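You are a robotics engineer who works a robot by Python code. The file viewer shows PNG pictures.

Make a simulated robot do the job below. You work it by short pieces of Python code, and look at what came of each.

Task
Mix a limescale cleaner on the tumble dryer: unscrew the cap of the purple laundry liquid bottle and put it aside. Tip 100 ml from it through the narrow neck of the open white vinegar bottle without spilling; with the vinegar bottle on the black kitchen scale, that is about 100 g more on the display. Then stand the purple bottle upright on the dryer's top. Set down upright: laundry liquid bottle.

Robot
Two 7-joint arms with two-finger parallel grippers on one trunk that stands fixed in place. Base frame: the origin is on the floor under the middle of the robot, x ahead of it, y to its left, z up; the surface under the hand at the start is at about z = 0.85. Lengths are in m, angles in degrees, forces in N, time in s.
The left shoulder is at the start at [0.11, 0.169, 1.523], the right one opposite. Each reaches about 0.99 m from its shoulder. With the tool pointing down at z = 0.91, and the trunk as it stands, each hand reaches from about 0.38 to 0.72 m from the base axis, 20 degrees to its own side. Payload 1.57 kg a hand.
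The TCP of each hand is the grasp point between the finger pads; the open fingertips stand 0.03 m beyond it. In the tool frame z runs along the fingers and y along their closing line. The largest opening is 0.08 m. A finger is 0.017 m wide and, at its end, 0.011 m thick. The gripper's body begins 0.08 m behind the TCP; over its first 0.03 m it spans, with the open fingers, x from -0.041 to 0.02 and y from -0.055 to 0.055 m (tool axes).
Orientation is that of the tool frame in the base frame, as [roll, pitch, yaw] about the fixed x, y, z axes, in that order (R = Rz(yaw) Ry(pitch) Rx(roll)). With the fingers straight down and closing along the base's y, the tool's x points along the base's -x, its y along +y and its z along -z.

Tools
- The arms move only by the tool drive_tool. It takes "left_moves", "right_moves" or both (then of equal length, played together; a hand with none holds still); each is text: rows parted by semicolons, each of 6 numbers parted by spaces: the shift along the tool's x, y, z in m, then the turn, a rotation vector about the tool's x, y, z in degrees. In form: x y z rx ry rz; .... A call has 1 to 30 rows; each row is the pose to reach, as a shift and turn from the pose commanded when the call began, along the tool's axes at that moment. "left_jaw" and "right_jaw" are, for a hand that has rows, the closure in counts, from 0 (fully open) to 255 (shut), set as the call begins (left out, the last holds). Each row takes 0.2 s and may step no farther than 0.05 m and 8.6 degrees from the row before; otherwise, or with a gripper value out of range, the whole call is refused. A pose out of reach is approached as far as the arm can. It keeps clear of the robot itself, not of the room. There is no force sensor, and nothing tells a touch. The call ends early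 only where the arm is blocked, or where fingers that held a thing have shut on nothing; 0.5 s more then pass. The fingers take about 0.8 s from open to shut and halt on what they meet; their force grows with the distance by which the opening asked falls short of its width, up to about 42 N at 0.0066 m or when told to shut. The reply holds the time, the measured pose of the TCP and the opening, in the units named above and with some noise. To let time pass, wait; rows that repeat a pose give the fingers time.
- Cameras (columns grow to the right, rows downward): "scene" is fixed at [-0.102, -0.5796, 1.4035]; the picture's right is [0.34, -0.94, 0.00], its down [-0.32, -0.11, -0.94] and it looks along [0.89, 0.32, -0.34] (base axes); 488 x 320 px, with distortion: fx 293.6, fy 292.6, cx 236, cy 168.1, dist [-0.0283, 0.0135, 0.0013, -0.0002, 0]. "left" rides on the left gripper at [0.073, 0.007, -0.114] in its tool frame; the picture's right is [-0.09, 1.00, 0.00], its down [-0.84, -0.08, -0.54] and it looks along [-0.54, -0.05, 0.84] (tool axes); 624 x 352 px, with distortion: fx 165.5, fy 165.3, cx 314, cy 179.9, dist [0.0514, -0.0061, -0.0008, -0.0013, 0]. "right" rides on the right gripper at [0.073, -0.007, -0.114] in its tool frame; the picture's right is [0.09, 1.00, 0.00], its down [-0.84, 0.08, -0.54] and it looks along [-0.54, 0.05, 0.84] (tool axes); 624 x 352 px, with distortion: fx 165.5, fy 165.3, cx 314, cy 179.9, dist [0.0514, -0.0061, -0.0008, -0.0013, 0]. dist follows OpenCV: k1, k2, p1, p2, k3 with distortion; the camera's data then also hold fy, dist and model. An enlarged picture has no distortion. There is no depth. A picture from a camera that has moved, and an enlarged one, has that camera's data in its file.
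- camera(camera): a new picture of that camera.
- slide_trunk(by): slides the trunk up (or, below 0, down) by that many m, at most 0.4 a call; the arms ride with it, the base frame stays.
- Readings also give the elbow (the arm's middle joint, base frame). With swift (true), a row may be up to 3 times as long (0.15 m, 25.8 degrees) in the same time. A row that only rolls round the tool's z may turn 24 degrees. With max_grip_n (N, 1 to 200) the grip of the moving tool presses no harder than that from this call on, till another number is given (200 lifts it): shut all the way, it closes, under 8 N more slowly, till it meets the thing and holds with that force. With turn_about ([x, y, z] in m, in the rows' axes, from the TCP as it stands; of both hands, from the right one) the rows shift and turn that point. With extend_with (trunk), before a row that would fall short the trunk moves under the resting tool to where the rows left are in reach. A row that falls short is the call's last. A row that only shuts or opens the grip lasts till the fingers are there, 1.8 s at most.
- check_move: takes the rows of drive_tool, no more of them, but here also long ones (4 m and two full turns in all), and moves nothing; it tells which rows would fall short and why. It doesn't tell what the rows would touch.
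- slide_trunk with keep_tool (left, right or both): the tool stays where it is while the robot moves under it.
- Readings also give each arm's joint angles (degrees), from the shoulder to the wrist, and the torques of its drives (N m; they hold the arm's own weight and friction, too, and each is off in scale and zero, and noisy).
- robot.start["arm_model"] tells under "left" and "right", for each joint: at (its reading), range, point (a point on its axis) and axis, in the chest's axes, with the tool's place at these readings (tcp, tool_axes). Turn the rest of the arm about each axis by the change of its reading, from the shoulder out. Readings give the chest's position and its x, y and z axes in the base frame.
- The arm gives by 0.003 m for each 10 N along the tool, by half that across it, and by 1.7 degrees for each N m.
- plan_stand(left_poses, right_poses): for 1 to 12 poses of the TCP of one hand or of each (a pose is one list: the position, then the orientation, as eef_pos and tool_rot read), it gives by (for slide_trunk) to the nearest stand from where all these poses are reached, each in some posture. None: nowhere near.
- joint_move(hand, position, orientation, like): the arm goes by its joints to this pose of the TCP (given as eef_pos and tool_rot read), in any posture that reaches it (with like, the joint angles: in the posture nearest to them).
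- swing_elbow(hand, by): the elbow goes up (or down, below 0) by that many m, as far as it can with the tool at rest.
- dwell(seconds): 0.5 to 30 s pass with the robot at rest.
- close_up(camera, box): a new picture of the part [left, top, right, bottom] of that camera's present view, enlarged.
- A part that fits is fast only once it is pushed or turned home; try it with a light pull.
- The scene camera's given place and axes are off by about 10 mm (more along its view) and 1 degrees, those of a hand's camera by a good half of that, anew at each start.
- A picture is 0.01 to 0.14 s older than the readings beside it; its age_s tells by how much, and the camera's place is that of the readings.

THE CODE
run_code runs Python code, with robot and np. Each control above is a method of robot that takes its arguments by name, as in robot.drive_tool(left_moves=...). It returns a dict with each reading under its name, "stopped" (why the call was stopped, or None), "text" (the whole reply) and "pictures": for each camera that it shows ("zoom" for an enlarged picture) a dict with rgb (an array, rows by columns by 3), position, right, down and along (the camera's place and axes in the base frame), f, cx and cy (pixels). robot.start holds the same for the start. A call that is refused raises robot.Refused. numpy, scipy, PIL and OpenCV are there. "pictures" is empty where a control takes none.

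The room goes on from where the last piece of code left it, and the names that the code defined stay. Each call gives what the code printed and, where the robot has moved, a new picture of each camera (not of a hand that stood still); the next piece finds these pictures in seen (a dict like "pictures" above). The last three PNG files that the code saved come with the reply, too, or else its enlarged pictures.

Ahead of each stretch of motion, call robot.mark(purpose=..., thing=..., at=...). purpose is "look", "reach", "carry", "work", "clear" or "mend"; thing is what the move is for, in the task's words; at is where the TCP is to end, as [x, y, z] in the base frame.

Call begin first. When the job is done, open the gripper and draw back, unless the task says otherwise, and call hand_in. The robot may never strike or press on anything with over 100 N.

Request:
begin()

```text
The code runs in /workdir/runs/start0.
clock: 0.0
left_eef_pos: [0.6549, 0.169, 1.2699]
left_tool_rot: [179.9, 0.0, -180.0]
left_opening: 0.0797
left_joint angles: [47.6, 37.3, -29.2, 4.7, 21.3, -39.6, 19.7]
left_joint torques: [0.32, 9.37, 3.27, 2.39, 0.03, -0.19, -0.05]
left_elbow: [0.471, 0.2332, 1.4878]
right_eef_pos: [0.6541, -0.1696, 1.1872]
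right_tool_rot: [-179.9, -0.1, 179.9]
right_opening: 0.0799
right_joint angles: [50.1, 30.4, -33.4, 7.1, 1.1, -39.5, 17.2]
right_joint torques: [0.26, 10.42, 0.31, 1.64, -0.07, 0.32, 0.07]
right_elbow: [0.466, -0.2239, 1.4039]
trunk travel left (down, up): [-0.837, 0.053]
chest position: [0.0045, 0.0002, 1.4368]
chest axes: [[1.0, 0.0, -0.0034], [0.0, 1.0, 0.0], [0.0034, 0.0, 1.0]]
at 0 s; pictures: scene, right, left
```

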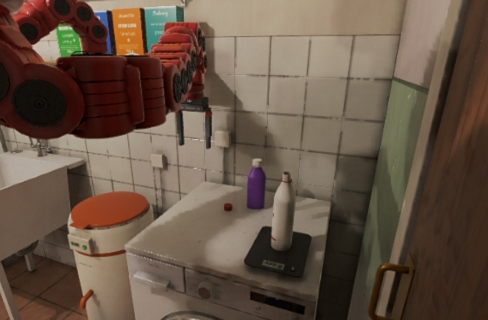

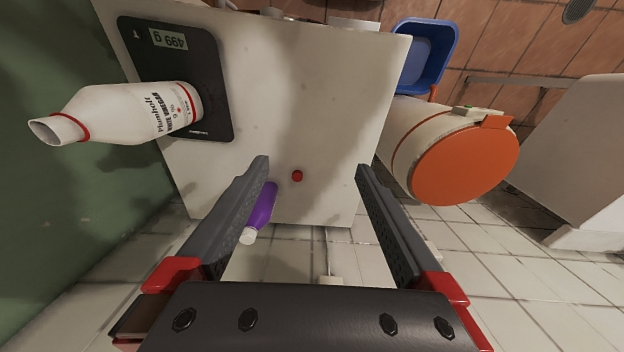

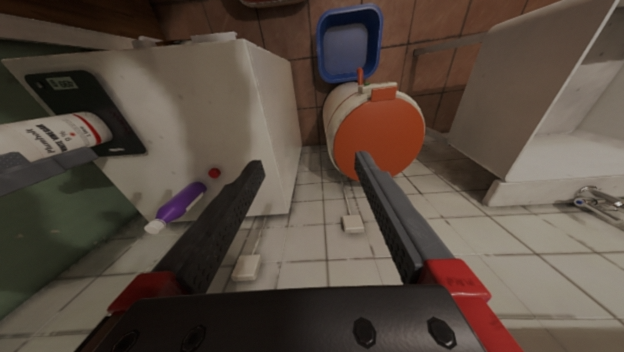

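```python
import json
from PIL import Image
s=robot.start
print(s.keys())
print(s['arm_model'])
for k,p in s['pictures'].items():
    print(k,{a:b for a,b in p.items() if a!='rgb'})
r=robot.close_up(camera='scene',box=[200,140,340,290])
print(r['text'])
z1=r['pictures']['zoom']
print({a:b for a,b in z1.items() if a!='rgb'}, z1['rgb'].shape)
```

```text
dict_keys(['stopped', 'text', 'clock', 'left_eef_pos', 'left_tool_rot', 'left_opening', 'left_joint angles', 'left_joint torques', 'left_elbow', 'right_eef_pos', 'right_tool_rot', 'right_opening', 'right_joint angles', 'right_joint torques', 'right_elbow', 'trunk travel left (down, up)', 'chest position', 'chest axes', 'pictures', 'arm_model'])
{'left': {'at': [47.56, 37.3, -29.21, 4.74, 21.3, -39.64, 19.66], 'range': [[-141.0, 141.0], [-24.0, 37.0], [-36.0, 36.0], [-17.0, 37.0], [-164.0, 164.0], [-39.0, 39.0], [-172.0, 172.0]], 'point': [[0.1049, 0.1694, 0.0859], [0.1664, 0.2361, -0.06], [0.2545, 0.2909, -0.0194], [0.4648, 0.2339, 0.052], [0.5121, 0.2169, 0.0802], [0.6451, 0.1695, 0.0524], [0.6455, 0.1694, -0.0076]], 'axis': [[-0.0034, 0.0, 1.0], [2.2138, -2.0246, 0.0075], [-0.5097, -0.5505, 1.854], [-0.584, -3.7468, -1.273], [-0.8213, 0.2941, -0.4889], [-1.0092, -2.8252, -0.0043], [-0.0063, 0.0007, 1.0]], 'slides': [False, False, False, False, False, False, False], 'tcp': [0.6464, 0.1693, -0.1626], 'tool_axes': [[-1.0, -0.0001, -0.0063], [-0.0001, 1.0, -0.0007], [0.0063, -0.0007, -1.0]]}, 'right': {'at': [50.11, 30.37, -33.39, 7.07, 1.14, -39.53, 17.24], 'range': [[-141.0, 141.0], [-24.0, 37.0], [-36.0, 36.0], [-17.0, 37.0], [-164.0, 164.0], [-39.0, 39.0], [-172.0, 172.0]], 'point': [[0.1049, -0.1694, 0.0859], [0.1563, -0.2303, -0.0767], [0.2483, -0.291, -0.0744], [0.4625, -0.226, -0.0299], [0.5106, -0.2111, -0.0021], [0.6455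, -0.1693, -0.0306], [0.6458, -0.1693, -0.0906]], 'axis': [[0.0034, 0.0, -1.0], [-2.3019, -1.9238, -0.0078], [0.0318, -0.0299, -1.9995], [1.1468, -3.8314, 0.0755], [0.836, 0.2598, 0.4833], [0.8879, -2.8656, 0.0043], [0.0054, 0.0002, -1.0]], 'slides': [False, False, False, False, False, False, False], 'tcp': [0.6467, -0.1693, -0.2456], 'tool_axes': [[-1.0, 0.0005, -0.0054], [0.0005, 1.0, 0.0002], [0.0054, 0.0002, -1.0]]}}
scene {'position': array([-0.102 , -0.5796,  1.4035]), 'right': array([ 0.3402, -0.9404,  0.    ]), 'down': array([-0.3171, -0.1147, -0.9414]), 'along': array([ 0.8853,  0.3202, -0.3372]), 'f': 293.6, 'cx': 236.0, 'cy': 168.1, 'fy': 292.6, 'dist': array([-0.0283,  0.0135,  0.0013, -0.0002,  0.    ]), 'model': 'radial', 'age_s': 0.029}
right {'position': array([ 0.5821, -0.176 ,  1.3008]), 'right': array([-0.0927,  0.9957, -0.001 ]), 'down': array([0.8373, 0.0785, 0.5412]), 'along': array([ 0.539 ,  0.0494, -0.8409]), 'f': 165.5, 'cx': 314.0, 'cy': 179.9, 'fy': 165.3, 'dist': array([ 0.0514, -0.0061, -0.0008, -0.0013,  0.    ]), 'model': 'radial', 'age_s': 0.032}
left {'position': array([0.5821, 0.1751, 1.3857]), 'right': array([ 9.180e-02,  9.958e-01, -5.000e-04]), 'down': array([ 0.8375, -0.077 ,  0.5411]), 'along': array([ 0.5387, -0.0501, -0.841 ]), 'f': 165.5, 'cx': 314.0, 'cy': 179.9, 'fy': 165.3, 'dist': array([ 0.0514, -0.0061, -0.0008, -0.0013,  0.    ]), 'model': 'radial', 'age_s': 0.054}
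2.12 times; it has an f, cx and cy of its own
{'position': array([-0.102 , -0.5796,  1.4035]), 'right': array([ 0.3402, -0.9404,  0.    ]), 'down': array([-0.3171, -0.1147, -0.9414]), 'along': array([ 0.8853,  0.3202, -0.3372]), 'f': 622.9, 'cx': 171.1, 'cy': 60.0, 'age_s': 0.029} (321, 488, 3)
at 0 s; pictures: 002_zoom.png
```

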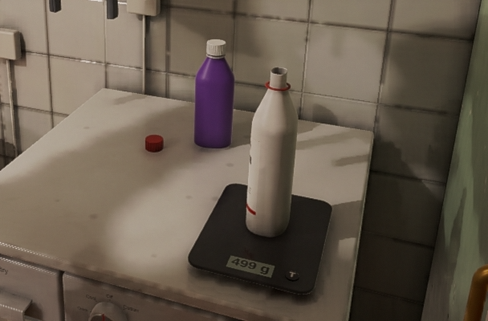

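```python
import cv2
Z={}
def cu(cam,box,name,up=2):
    r=robot.close_up(camera=cam,box=box)
    p=r['pictures']['zoom']; Z[name]=p
    im=Image.fromarray(p['rgb']); im=im.resize((im.width*up,im.height*up),Image.LANCZOS); im.save(name+'.png')
    print(name,p['f'],p['cx'],p['cy'],p['rgb'].shape)
    return p
cu('scene',[215,155,297,212],'s_purple')
cu('scene',[245,165,327,219],'s_vin')
cu('scene',[240,222,322,279],'s_scale')
```

```text
s_purple 1644.8 131.7 73.7 (321, 488, 3)
s_vin 1733.4 -51.9 18.8 (321, 488, 3)
s_scale 1635.0 -7.8 -301.5 (321, 488, 3)
at 0 s; pictures: s_purple.png, s_vin.png, s_scale.png
```

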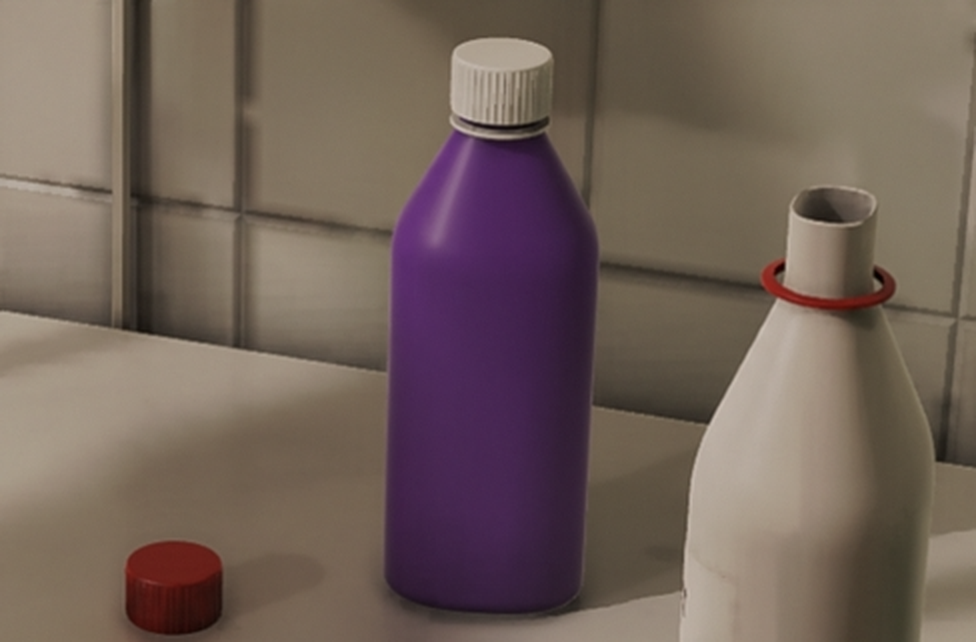

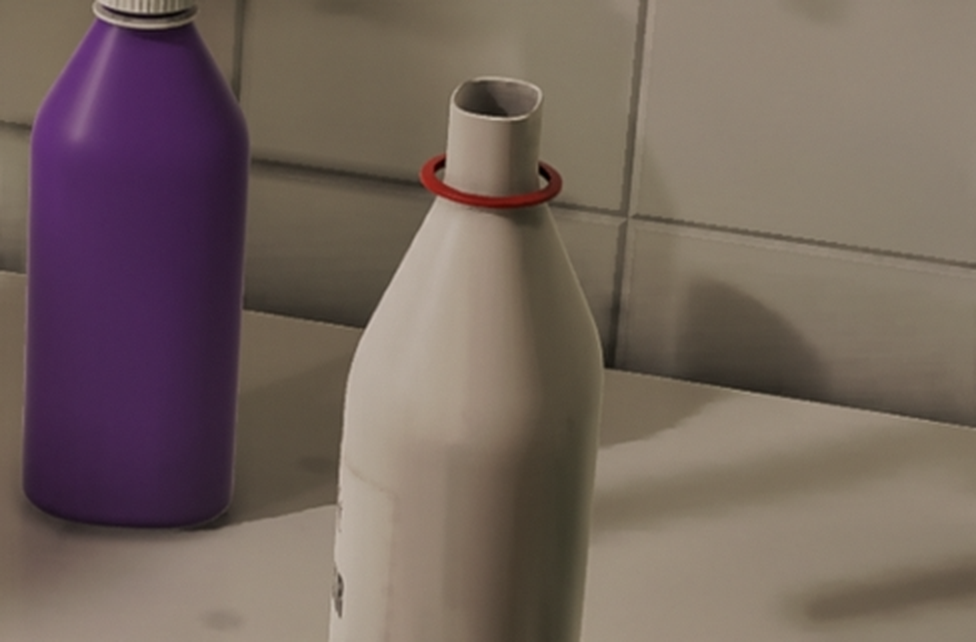

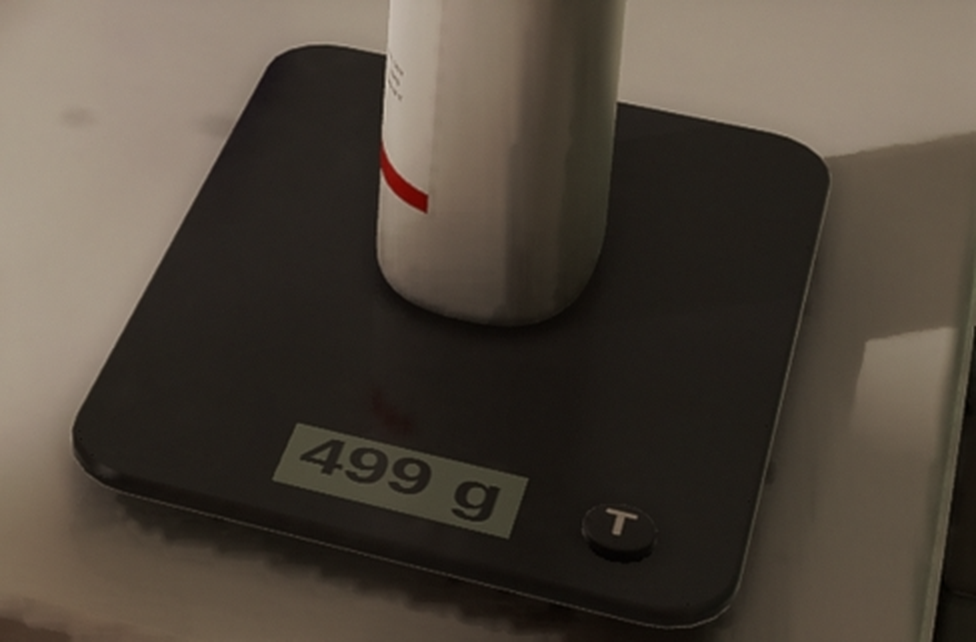

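```python
cu('right',[200,175,320,250],'r_purple')
cu('right',[15,90,135,160],'r_vin')
cu('right',[100,10,260,150],'r_scale')
```

```text
r_purple 777.5 559.1 23.1 (350, 624, 3)
r_vin 865.4 1463.0 443.3 (350, 624, 3)
r_scale 432.4 640.7 423.0 (350, 624, 3)
at 0 s; pictures: r_purple.png, r_vin.png, r_scale.png
```

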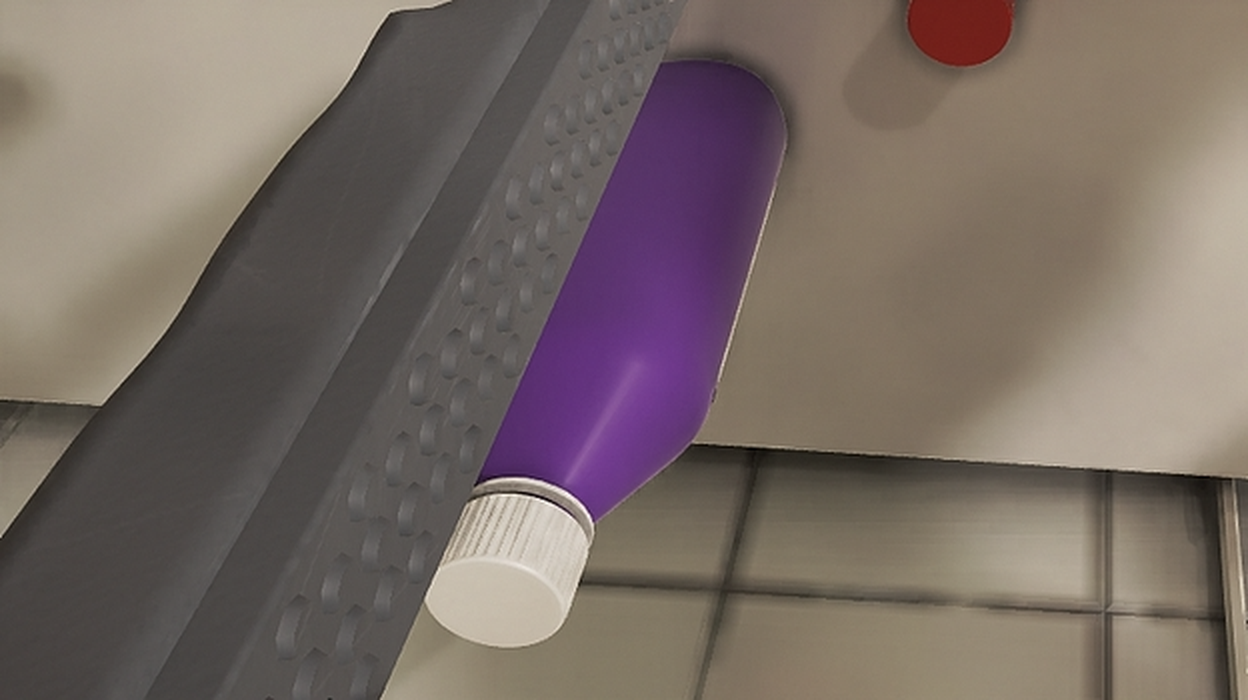

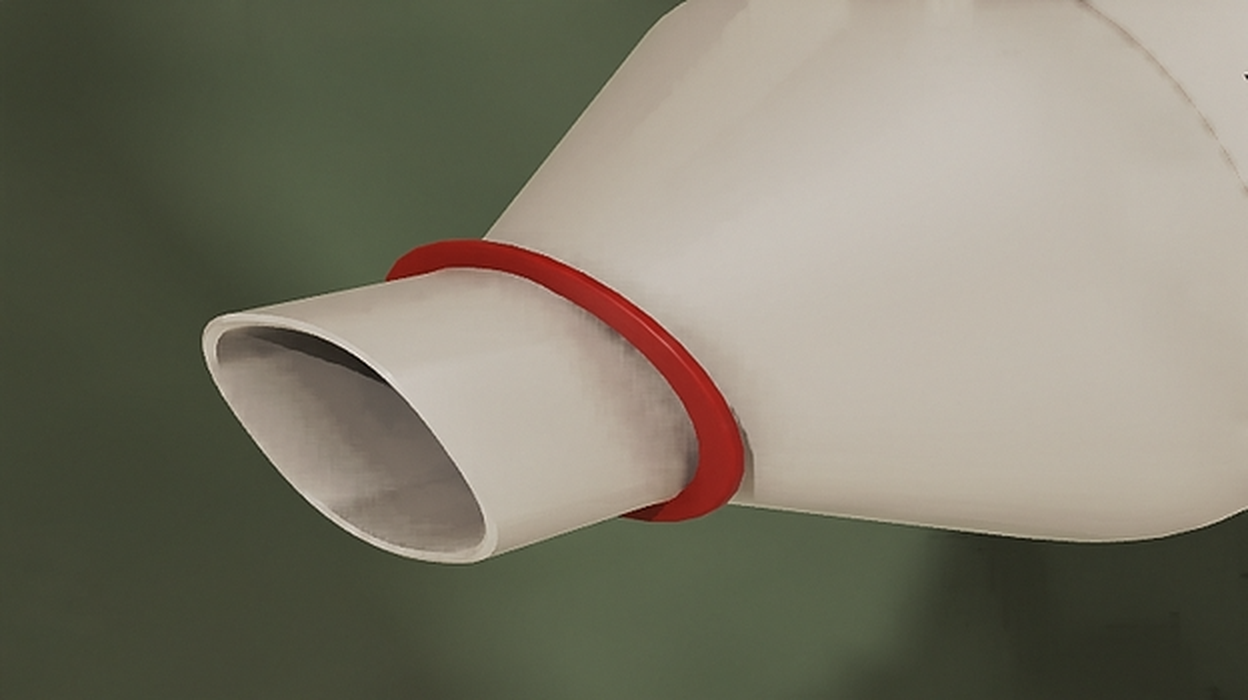

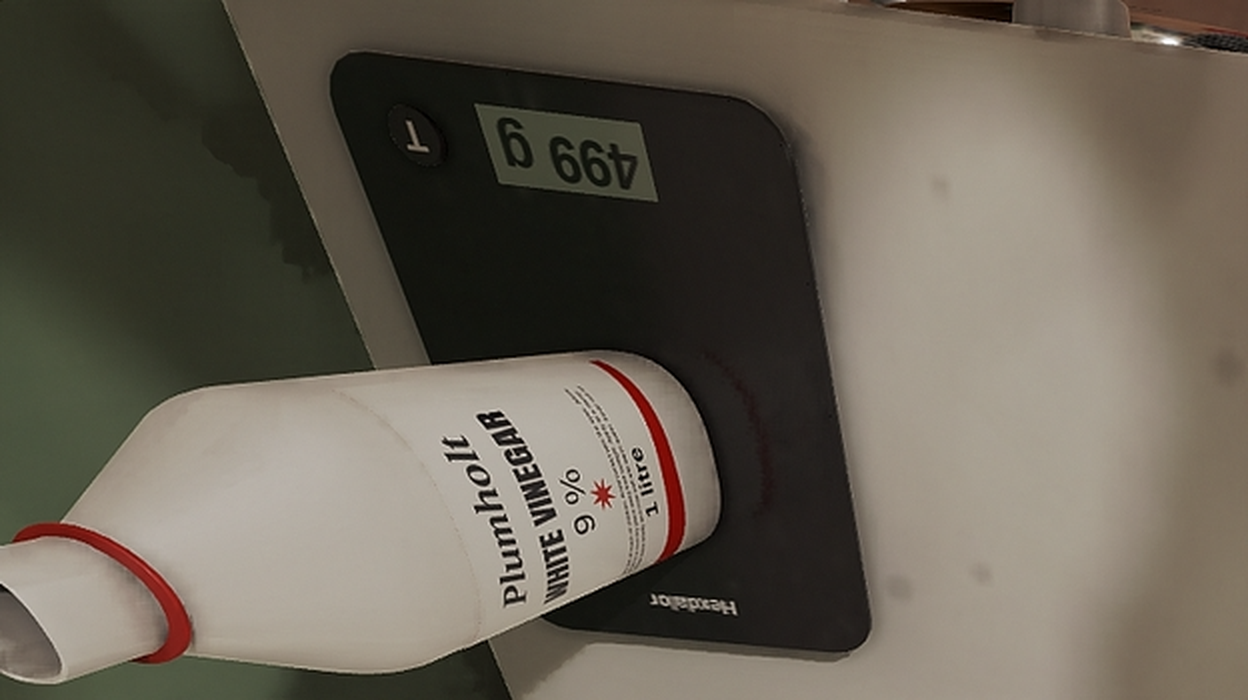

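```python
cu('left',[125,165,245,240],'l_purple')
cu('left',[0,60,160,180],'l_vin')
```

```text
l_purple 782.4 895.4 69.7 (350, 624, 3)
l_vin 509.4 942.7 348.7 (350, 624, 3)
at 0 s; pictures: l_purple.png, l_vin.png
```

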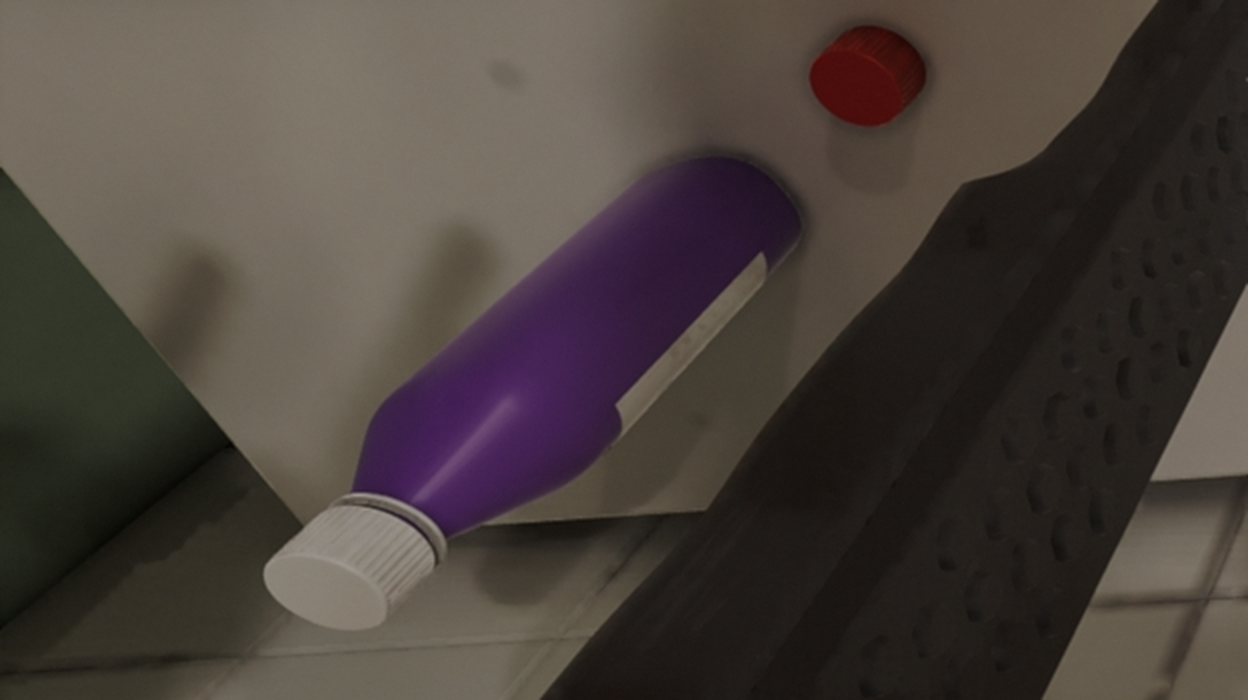

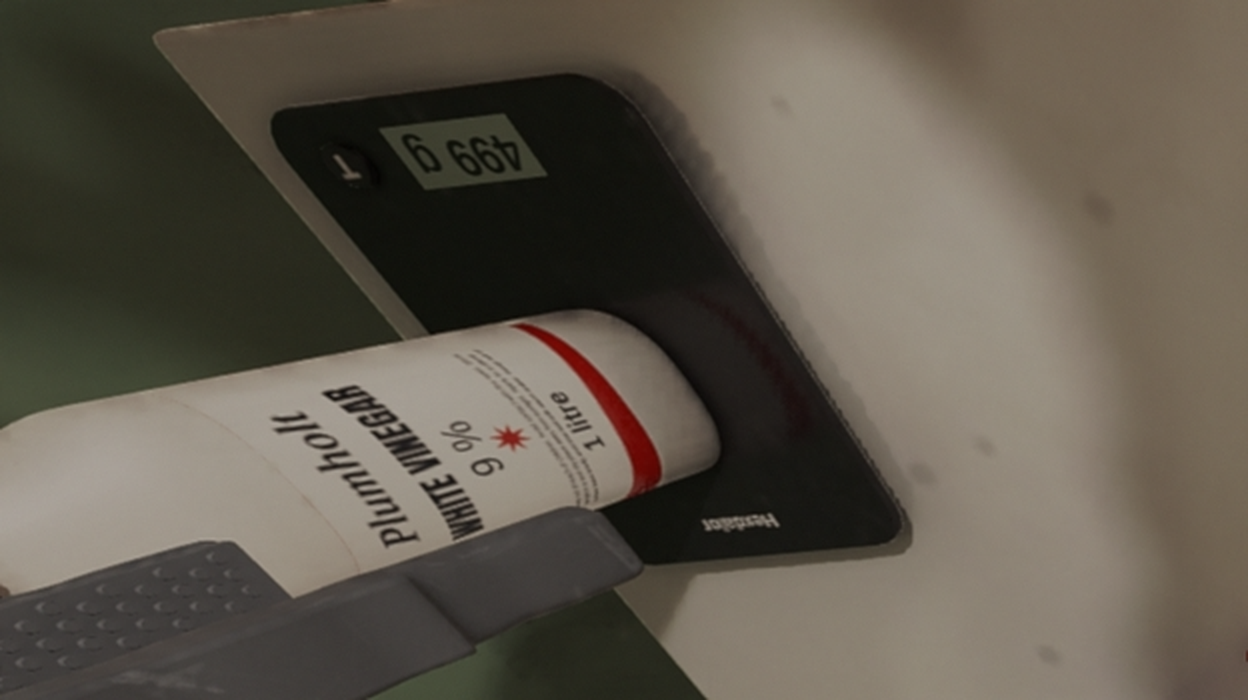

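```python
from scipy.spatial.transform import Rotation as Rot
from scipy.optimize import least_squares
np.set_printoptions(precision=4,suppress=True,linewidth=160)
def ray(p,U,V,up=2):
    u=(U+0.5)/up-0.5; v=(V+0.5)/up-0.5
    if 'dist' in p:
        K=np.array([[p['f'],0,p['cx']],[0,p['fy'],p['cy']],[0,0,1]])
        x,y=cv2.undistortPoints(np.array([[[u,v]]],float),K,np.array(p['dist']))[0,0]
    else:
        x=(u-p['cx'])/p['f']; y=(v-p['cy'])/p['f']
    d=p['along']+x*p['right']+y*p['down']
    return np.array(p['position']),d/np.linalg.norm(d)
def proj(p,X,up=2):
    X=np.atleast_2d(X)-p['position']
    c=np.stack([X@p['right'],X@p['down'],X@p['along']],1)
    if 'dist' in p:
        K=np.array([[p['f'],0,p['cx']],[0,p['fy'],p['cy']],[0,0,1]])
        uv=cv2.projectPoints(c,np.zeros(3),np.zeros(3),K,np.array(p['dist']))[0][:,0]
    else:
        uv=c[:,:2]/c[:,2:]*p['f']+[p['cx'],p['cy']]
    return (uv+0.5)*up-0.5
def tri(rays):
    A=np.zeros((3,3));b=np.zeros(3)
    for o,d in rays:
        M=np.eye(3)-np.outer(d,d);A+=M;b+=M@o
    X=np.linalg.solve(A,b)
    return X,[round(float(np.linalg.norm(np.cross(X-o,d))),4) for o,d in rays]
def onz(r,z):
    o,d=r; return o+d*(z-o[2])/d[2]
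print('captop',tri([ray(Z['s_purple'],502,54),ray(Z['r_purple'],496,601),ray(Z['l_purple'],326,590)]))
print('captop rl',tri([ray(Z['r_purple'],496,601),ray(Z['l_purple'],326,590)]))
print('redcap',tri([ray(Z['s_purple'],174,564),ray(Z['r_purple'],960,22),ray(Z['l_purple'],855,88)]))
print('redcap rl',tri([ray(Z['r_purple'],960,22),ray(Z['l_purple'],855,88)]))
print('vin mouth',tri([ray(Z['s_vin'],497,98),ray(Z['r_vin'],350,438)]))
for n,a,b,c in [('d1',(297,423),(657,201),(547,177)),('d2',(529,478),(499,182),(425,190)),('d3',(511,539),(474,103),(379,128)),('d4',(273,480),(639,124),(506,113))]:
    print(n,tri([ray(Z['s_scale'],*a),ray(Z['r_scale'],*b),ray(Z['l_vin'],*c)]),tri([ray(Z['r_scale'],*b),ray(Z['l_vin'],*c)]))
```

```text
captop (array([ 0.9086, -0.2975,  1.0616]), [0.0013, 0.0028, 0.0017])
captop rl (array([ 0.9058, -0.2949,  1.0635]), [0.0019, 0.0019])
redcap (array([ 0.8479, -0.2021,  0.8833]), [0.0016, 0.0023, 0.0013])
redcap rl (array([ 0.8487, -0.2027,  0.8805]), [0.0015, 0.0015])
vin mouth (array([ 0.6693, -0.4523,  1.1137]), [0.0007, 0.0007])
d1 (array([ 0.5761, -0.4201,  0.8813]), [0.002, 0.0014, 0.0015]) (array([ 0.5766, -0.4226,  0.8797]), [0.0009, 0.0009])
d2 (array([ 0.5758, -0.4793,  0.8807]), [0.0022, 0.0016, 0.0016]) (array([ 0.5763, -0.4828,  0.8785]), [0.0011, 0.0011])
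d3 (array([ 0.552 , -0.4795,  0.8802]), [0.0019, 0.0017, 0.0011]) (array([ 0.5522, -0.484 ,  0.8767]), [0.0007, 0.0007])
d4 (array([ 0.5523, -0.42  ,  0.8806]), [0.0015, 0.0017, 0.0008]) (array([ 0.5524, -0.4244,  0.8764]), [0.0003, 0.0003])
at 0 s; pictures: none, as the robot has not moved
```

```python
for c in ['scene','right','left']:
    p=robot.camera(camera=c)['pictures'][c]; Z[c+'0']=p
    im=Image.fromarray(p['rgb']); im.resize((im.width*3,im.height*3),Image.LANCZOS).save(c+'0.png')
```

```text
at 0 s; pictures: scene0.png, right0.png, left0.png
```

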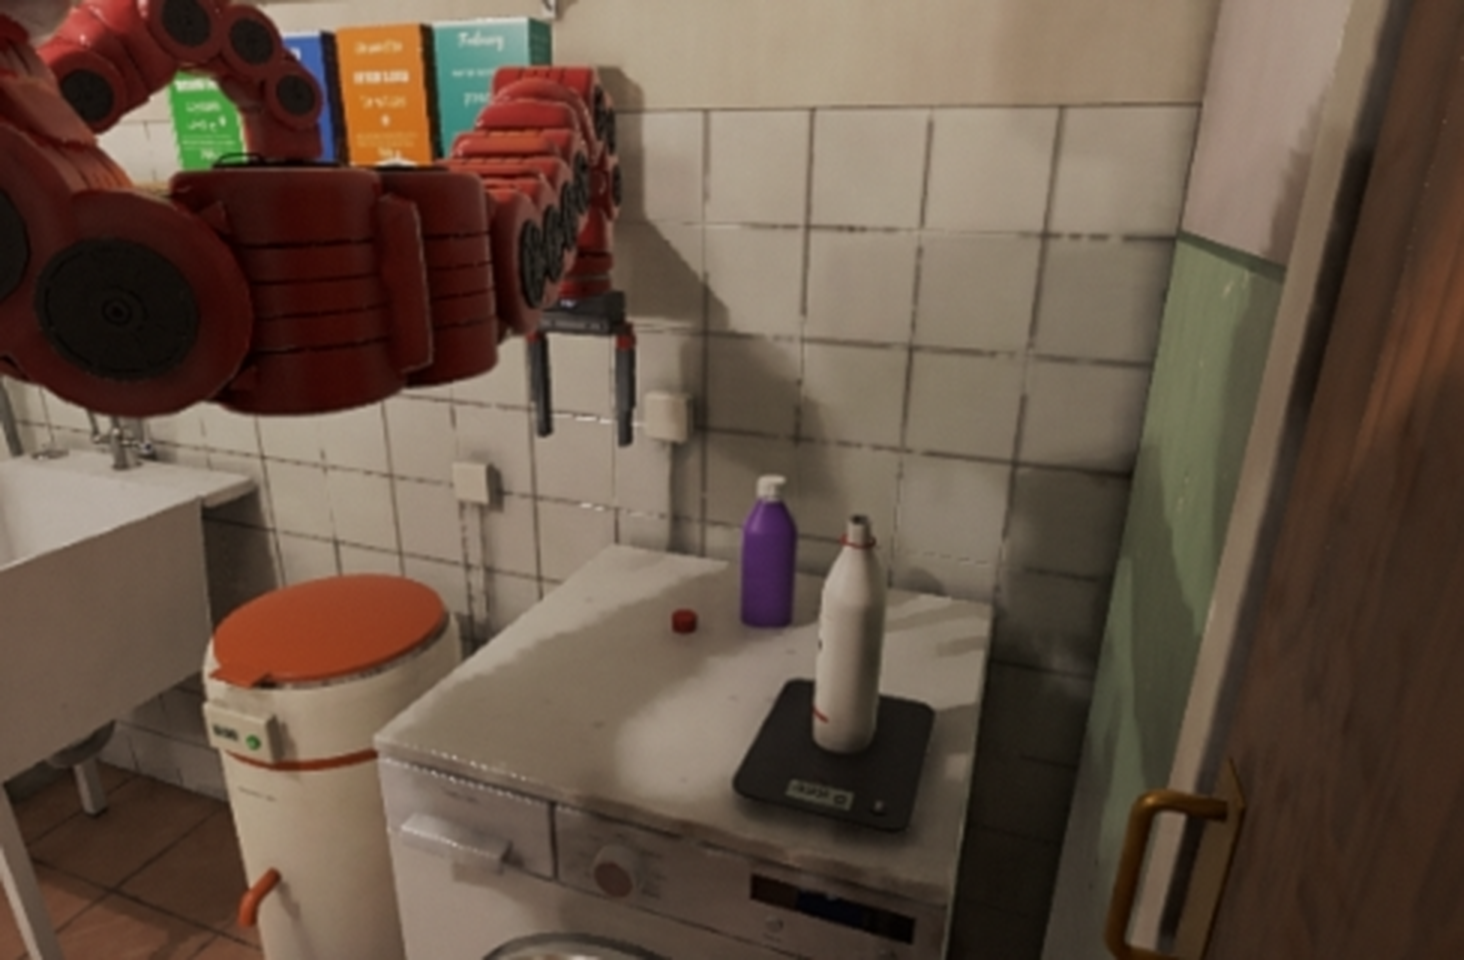

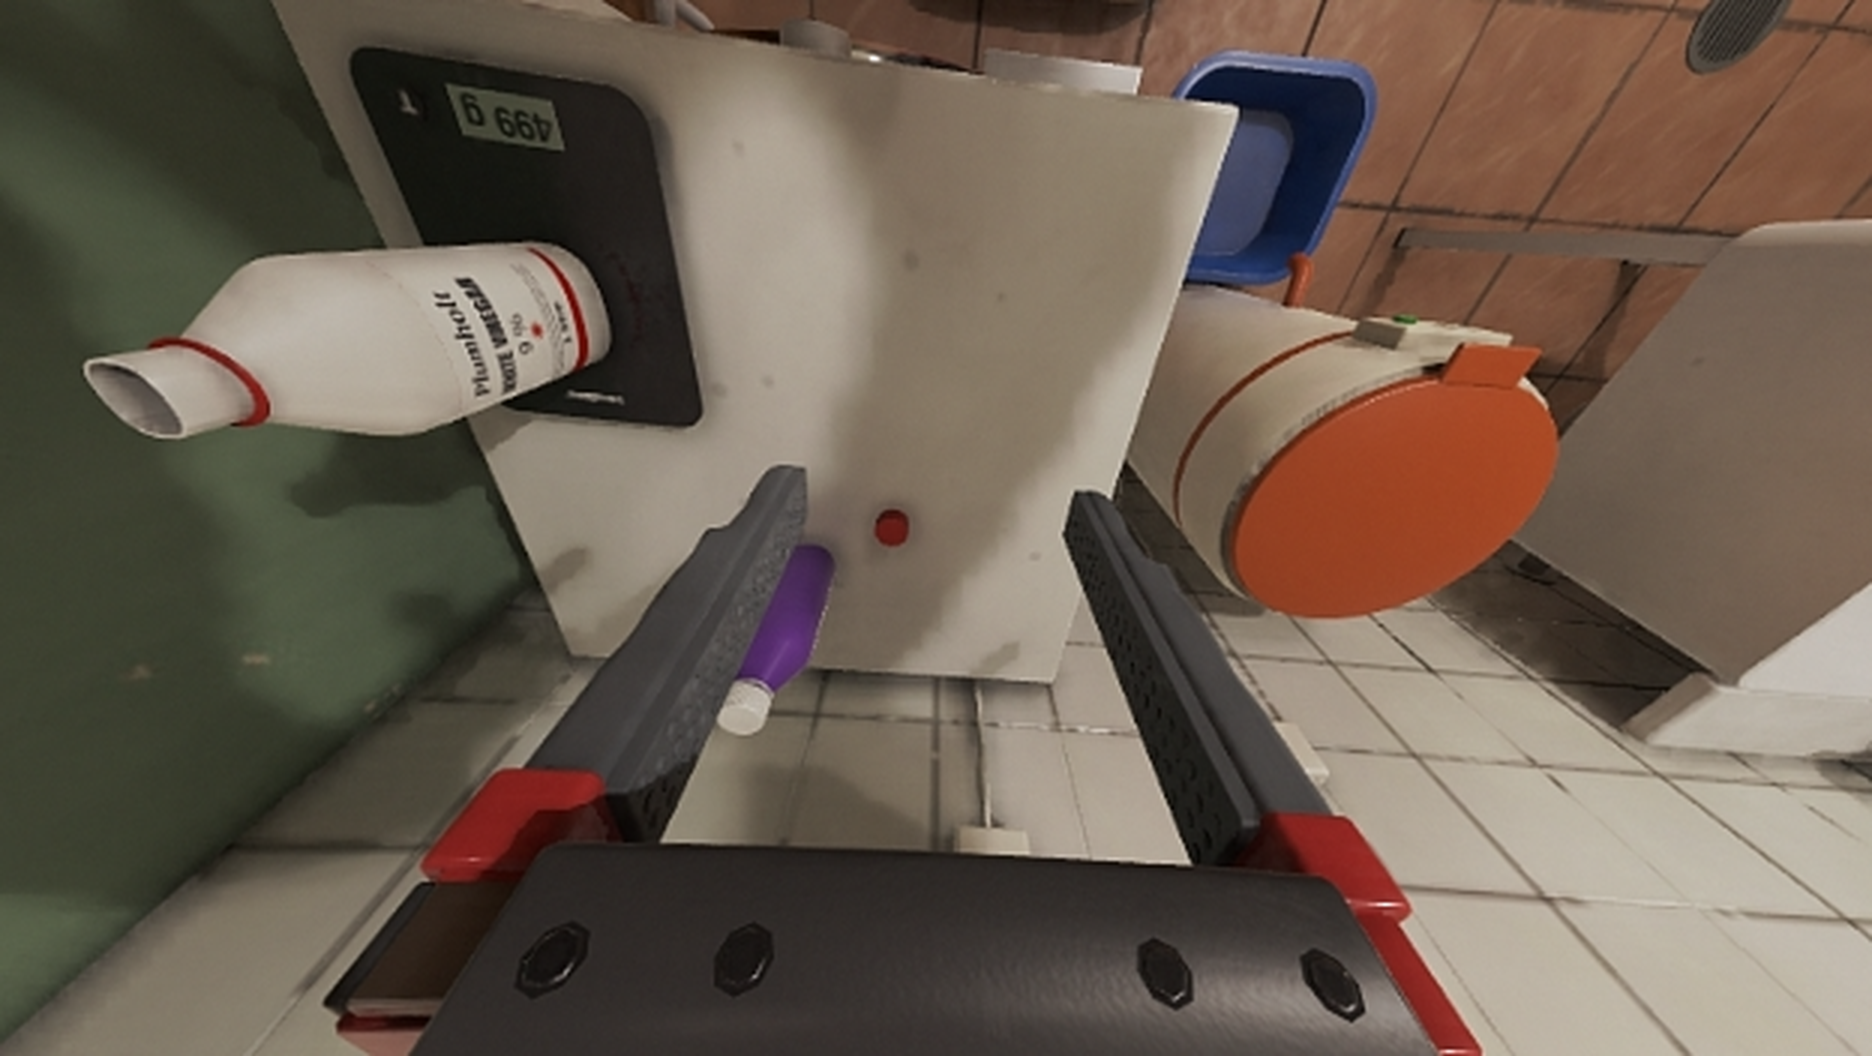

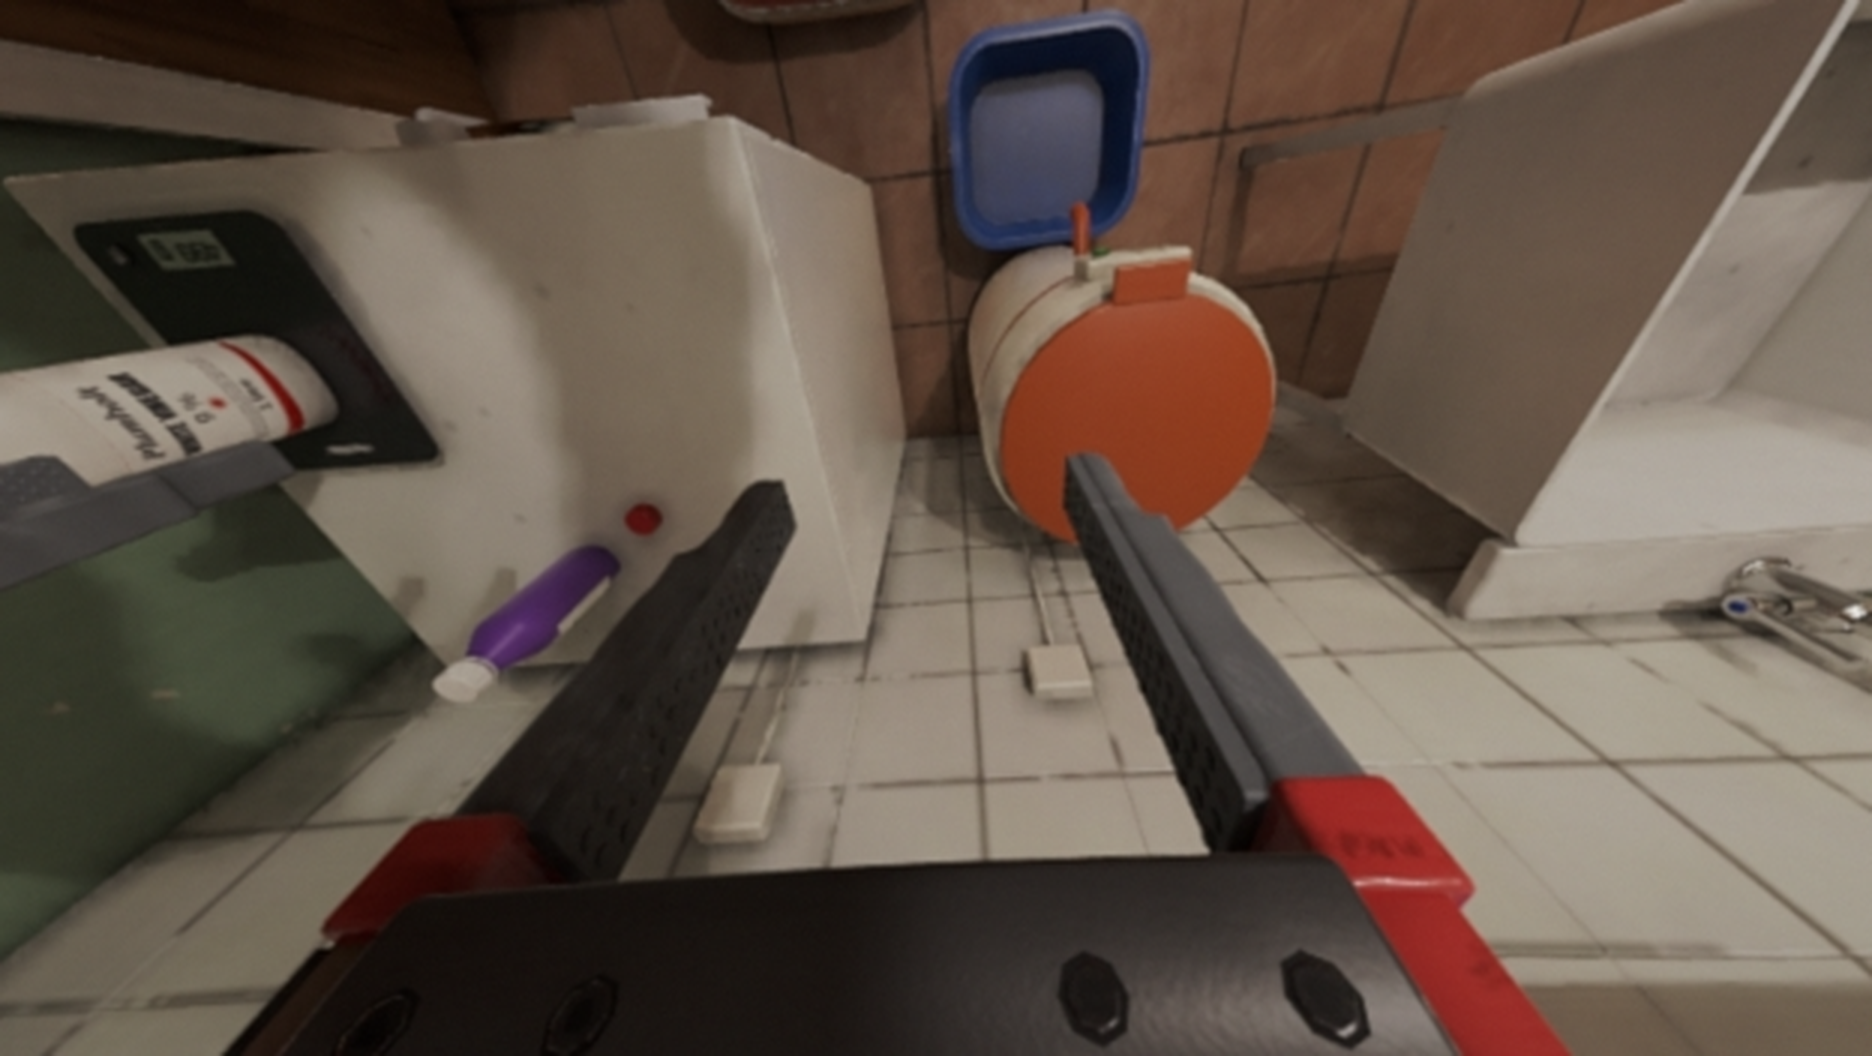

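```python
S,Rr,L=Z['scene0'],Z['right0'],Z['left0']
def t3(a=None,b=None,c=None):
    rs=[ray(p,*q,up=3) for p,q in ((S,a),(Rr,b),(L,c)) if q]
    return tri(rs)
print('FL',t3((374,738),(1238,106),(735,117)))
print('BL',t3((613,545),(1054,683),(865,639)))
print('BR',t3((992,605),(571,656)))
print('FR',t3((948,895),None,(4,180)))
print('spot',t3((598,724),(910,260),(542,291)))
print('spot2',t3((734,696),(768,381),(483,412)))
print('socket',t3((488,464),None,(1090,690)))
print('greenwall spot',t3(None,(257,659),(165,694)), t3(None,(140,672),(58,707)))
o,d=ray(S,1181,232,3); print('corner',[o+d*t for t in (1.2,1.25,1.3)])
o,d=ray(S,550,22,3); print('boxes',[o+d*t for t in (1.2,1.3,1.4)])
# purple outline fit
edges={'s_purple':[[(390,280),(388,400),(386,560)],[(598,270),(592,400),(584,570)]],
       'r_purple':[[(783,160),(750,280),(715,390)]],
       'l_purple':[[(635,187),(520,283),(410,380)],[(790,247),(700,348),(630,428)]]}
def sect(P,n=360):
    cx,cy,a,b,th,e=P
    t=np.linspace(0,2*np.pi,n,endpoint=False)
    x=a*np.sign(np.cos(t))*np.abs(np.cos(t))**(2/e); y=b*np.sign(np.sin(t))*np.abs(np.sin(t))**(2/e)
    return np.stack([cx+x*np.cos(th)-y*np.sin(th),cy+x*np.sin(th)+y*np.cos(th)],1)
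for k,es in edges.items():
    capuv={'s_purple':(502,54),'r_purple':(496,601),'l_purple':(326,590)}[k]
    c=onz(ray(Z[k],*capuv),1.0616)
    for e in es:
        for uv in e:
            o,d=ray(Z[k],*uv); d2=d[:2]/np.linalg.norm(d[:2])
            n=np.array([-d2[1],d2[0]])
            tt=((c-o)[:2]@d2)/np.linalg.norm(d[:2])
            print(k,uv,'az',round(np.degrees(np.arctan2(d2[1],d2[0])),1),'off',round(float((o-c)[:2]@n),4),'z',round(o[2]+tt*d[2],3))
```

```text
FL (array([0.5092, 0.014 , 0.8639]), [0.0032, 0.0039, 0.0045])
BL (array([1.0755, 0.0141, 0.861 ]), [0.0063, 0.0056, 0.0028])
BR (array([ 1.0658, -0.5751,  0.8634]), [0.0011, 0.0011])
FR (array([ 0.5073, -0.5723,  0.8559]), [0.0033, 0.0033])
spot (array([ 0.6122, -0.1962,  0.8671]), [0.0012, 0.0022, 0.0019])
spot2 (array([ 0.7143, -0.3136,  0.8667]), [0.0012, 0.0014, 0.0012])
socket (array([1.1539, 0.3109, 0.9344]), [0.0239, 0.0239])
greenwall spot (array([ 0.9723, -0.7355,  0.9705]), [0.001, 0.001]) (array([ 0.9296, -0.7308,  1.023 ]), [0.0007, 0.0007])
corner [array([ 1.0872, -0.735 ,  1.3622]), array([ 1.1367, -0.7415,  1.3605]), array([ 1.1863, -0.7479,  1.3587])]
boxes [array([ 0.9333, -0.0045,  1.5966]), array([1.0196, 0.0434, 1.6127]), array([1.1059, 0.0914, 1.6288])]
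s_purple (390, 280) az 17.5 off 0.0364 z 0.979
s_purple (388, 400) az 17.5 off 0.0365 z 0.934
s_purple (386, 560) az 17.5 off 0.0365 z 0.872
s_purple (598, 270) az 13.6 off -0.0346 z 0.985
s_purple (592, 400) az 13.7 off -0.0342 z 0.937
s_purple (584, 570) az 13.7 off -0.0336 z 0.871
r_purple (783, 160) az -14.5 off 0.0343 z 0.872
r_purple (750, 280) az -14.3 off 0.0353 z 0.934
r_purple (715, 390) az -14.4 off 0.0347 z 0.981
l_purple (635, 187) az -57.8 off -0.0246 z 0.875
l_purple (520, 283) az -58.0 off -0.0267 z 0.939
l_purple (410, 380) az -58.1 off -0.0272 z 0.991
l_purple (790, 247) az -52.2 off 0.0321 z 0.857
l_purple (700, 348) az -52.2 off 0.0323 z 0.922
l_purple (630, 428) az -52.1 off 0.0328 z 0.966
at 0 s; pictures: none, as the robot has not moved
```

```python
def pmask(p,up=2):
    im=cv2.resize(p['rgb'],None,fx=up,fy=up,interpolation=cv2.INTER_CUBIC).astype(float)
    sc=(im[...,2]-im[...,1])/(im.sum(2)/3+10)
    m=(sc>0.18).astype(np.uint8)
    m=cv2.morphologyEx(m,cv2.MORPH_OPEN,np.ones((3,3)))
    cs,_=cv2.findContours(m,cv2.RETR_EXTERNAL,cv2.CHAIN_APPROX_NONE)
    return max(cs,key=cv2.contourArea)[:,0]
def ortho(p,c,half,z,n=500):
    g=np.linspace(half,-half,n)
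    X,Y=np.meshgrid(g,g,indexing='ij')
    P=np.stack([c[0]+X.ravel(),c[1]+Y.ravel(),np.full(n*n,z)],1)
    uv=proj(p,P,up=1).astype(np.float32).reshape(n,n,2)
    im=cv2.remap(p['rgb'],uv[...,0],uv[...,1],cv2.INTER_CUBIC)
    im=np.ascontiguousarray(im)
    for k in np.arange(-10,11):
        for j in np.arange(-10,11):
            q=int(round((half-k*0.01)/(2*half)*(n-1)));w=int(round((half-j*0.01)/(2*half)*(n-1)))
            cv2.circle(im,(w,q),3 if (k==0 and j==0) else 1,(0,255,0),-1)
    return im
ims=[ortho(Z[k],(0.908,-0.297),0.06,0.866) for k in ['s_purple','r_purple','l_purple']]
Image.fromarray(np.hstack(ims)).save('o1.png')
ims=[ortho(Z[k],(0.6693,-0.4523),0.03,1.1137) for k in ['s_vin','r_vin']]
Image.fromarray(np.hstack(ims)).save('o2.png')
```

```text
at 0 s; pictures: o1.png, o2.png
```

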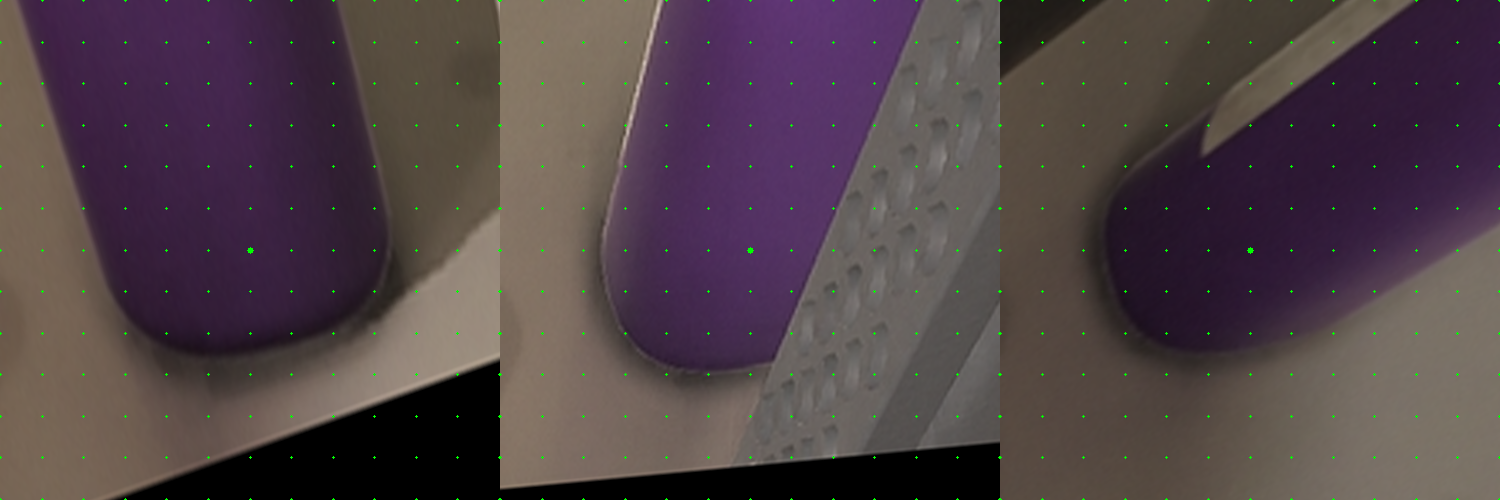

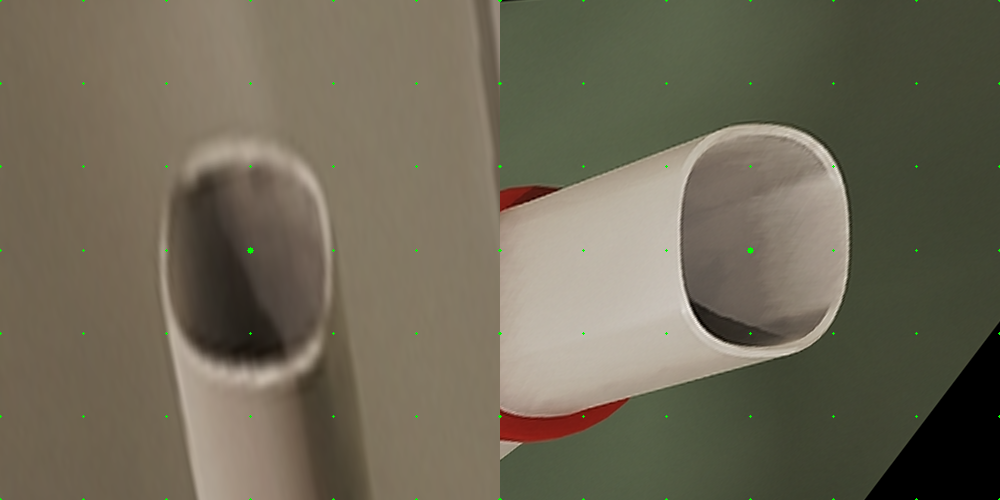

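```python
def Rm(rpy): return Rot.from_euler('xyz',rpy,degrees=True).as_matrix()
def rpy(R): return Rot.from_matrix(R).as_euler('xyz',degrees=True)
def rv(ax,deg): 
    ax=np.array(ax,float); return Rot.from_rotvec(ax/np.linalg.norm(ax)*np.radians(deg)).as_matrix()
AM=s['arm_model']
NS=[1,3,2,4,1,3,1]
def build(side):
    m=AM[side]; at=np.array(m['at']); P=np.array(m['point']); A=np.array(m['axis']); A=A/np.linalg.norm(A,axis=1,keepdims=True)
    # outgoing direction of each group
    js=[]
    d=np.array([0.0034,0,-1.0])
    for i in range(7):
        if NS[i]==1: js.append((i,P[i],A[i])); continue
        dirs=[]
        for k in range(NS[i]):
            d=rv(A[i],at[i])@d; dirs.append(d)
        pts=[P[i]]
        for k in range(NS[i]-2,-1,-1): pts.insert(0,pts[0]-0.0575*dirs[k])
        for p in pts: js.append((i,p,A[i]))
    return dict(js=js,at=at,tcp=np.array(m['tcp']),R=np.array(m['tool_axes']).T,rng=np.array(m['range']),d=d)
KM={k:build(k) for k in ('left','right')}
def fk(side,q,chest):
    m=KM[side]; R=np.eye(3); t=np.zeros(3); pts=[]
    for i,p,a in m['js']:
        pw=R@p+t; aw=R@a; pts.append(pw)
        Q=rv(aw,q[i]-m['at'][i]); R=Q@R; t=Q@(t-pw)+pw
    C=np.array(s['chest axes']).T
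    return C@(R@m['tcp']+t)+chest, C@R@m['R'], np.array(pts)@C.T+chest
ch0=np.array(s['chest position'])
for k in KM:
    p,R,pts=fk(k,s[k+'_joint angles'],ch0); print(k,p,rpy(R),KM[k]['d']); print(np.linalg.norm(np.diff(pts,axis=0),axis=1))
def ik(side,p,R,q0,chest,w=0.0005):
    m=KM[side]
    def f(q):
        pp,RR,_=fk(side,q,chest)
        return np.r_[(pp-p)*10,Rot.from_matrix(RR@R.T).as_rotvec()*2,(q-q0)*np.array(NS)*w]
    r=least_squares(f,np.clip(q0,m['rng'][:,0]+.01,m['rng'][:,1]-.01),bounds=(m['rng'][:,0],m['rng'][:,1]))
    return r.x,np.linalg.norm(r.fun[:3])/10,np.degrees(np.linalg.norm(r.fun[3:6])/2)
def Rside(az,pitch):
    # fingers level (pitched down), camera beneath
    z=np.array([np.cos(np.radians(az))*np.cos(np.radians(pitch)),np.sin(np.radians(az))*np.cos(np.radians(pitch)),-np.sin(np.radians(pitch))])
    y=np.array([-np.sin(np.radians(az)),np.cos(np.radians(az)),0]); return np.stack([np.cross(y,z),y,z],1)
Rg=Rside(7,10)
print(rpy(Rg))
print(robot.plan_stand(right_poses=[[0.908,-0.297,0.962,*rpy(Rg)]])['text'])
for dz in (-0.17,-0.2,-0.23,-0.26):
    print(dz,ik('right',np.array([0.906,-0.297,0.962]),Rg,np.array([25,23,-8,2,0,0,0.]),ch0+[0,0,dz]))
```

```text
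left [0.6505 0.1701 1.2714] [-179.938     0.1348 -179.8447] [ 0.0063 -0.0007 -1.    ]
[0.0851 0.0575 0.0575 0.0576 0.0575 0.0578 0.0575 0.0575 0.0575 0.0576 0.0546 0.0575 0.0575 0.06  ]
right [ 0.6513 -0.1691  1.1901] [-179.9696    0.3833 -179.9754] [ 0.0055  0.0001 -1.    ]
[0.0851 0.0575 0.0575 0.0576 0.0575 0.0579 0.0575 0.0575 0.0575 0.0575 0.0546 0.0575 0.0575 0.06  ]
[ 180.   80. -173.]
by: -0.4
-0.17 (array([ 23.8858,  26.7172,  -4.664 ,  -4.9882, -50.5917,   9.193 ,  41.5419]), np.float64(0.000331908460533649), np.float64(0.09239785777378244))
-0.2 (array([ 33.7795,  28.7354, -11.633 ,  -6.6659, -42.762 ,   8.4784,  35.181 ]), np.float64(9.807467840481725e-05), np.float64(0.0639310919377449))
-0.23 (array([ 29.255 ,  21.4667,  -8.4622,   6.6075,  52.8252,  -8.0281, -61.6093]), np.float64(0.00024541479069898833), np.float64(0.11161110393616538))
-0.26 (array([ 34.5396,  21.8743, -12.2828,   7.2452,  40.5328,  -8.6288, -51.1169]), np.float64(0.00011048914420524858), np.float64(0.0746749873812309))
at 0 s; pictures: scene
```

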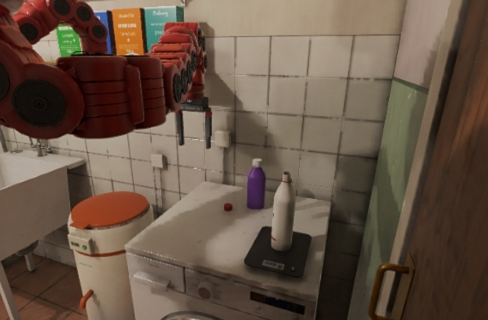

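```python
for z in (1.0,1.05,1.1,1.15,1.2,1.222,1.25,1.3,1.36):
    print(z,robot.plan_stand(right_poses=[[0.908,-0.297,z,*rpy(Rg)]])['text'])
cmd={k:(np.array(s[k+'_eef_pos']),Rm(s[k+'_tool_rot'])) for k in ('left','right')}
def rows(side,poses):
    p0,R0=cmd[side]; out=[]
    for p,R in poses:
        d=R0.T@(np.array(p)-p0); w=Rot.from_matrix(R0.T@R).as_rotvec(degrees=True)
        out.append(' '.join('%.5f'%v for v in d)+' '+' '.join('%.4f'%v for v in w))
    return '; '.join(out)
def slerp(R0,R1,t): return R0@Rot.from_rotvec(Rot.from_matrix(R0.T@R1).as_rotvec()*t).as_matrix()
def ease(n,a=0.25):
    t=np.arange(1,n+1)/n
    v=1/(1-a)
    return np.where(t<a,v*t*t/(2*a),np.where(t>1-a,1-v*(1-t)**2/(2*a),v*(t-a/2)))
def line(P0,P1,n,a=0.25): return [(P0[0]+(np.array(P1[0])-P0[0])*t,slerp(P0[1],P1[1],t)) for t in ease(n,a)]
P1=(np.array([0.78,-0.295,1.25]),Rg)
path=line(cmd['right'],P1,13)+line(P1,(np.array([0.908,-0.297,1.232]),Rg),5)
r=robot.check_move(right_moves=rows('right',path)); print(r['text'], r.keys())
```

```text
1.0 by: -0.4
1.05 by: -0.4
1.1 by: -0.3
1.15 by: -0.3
1.2 by: -0.2
1.222 by: -0.2
1.25 by: -0.2
1.3 by: -0.1
1.36 by: 0.0
right hand would fall short: row 3, 4, 5, 6, 7, 8, 9, 10, 11, 12, 13, 14, 15 (row 3: joint 3, 6 at its end (1 is at the shoulder); short by 0.006 m and 4.0 degrees; another posture of the arm reaches the last pose; with extend_with the robot looks for a place from which the rows are in reach) dict_keys(['stopped', 'text', 'right hand would fall short', 'pictures'])
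at 0 s; pictures: scene
```

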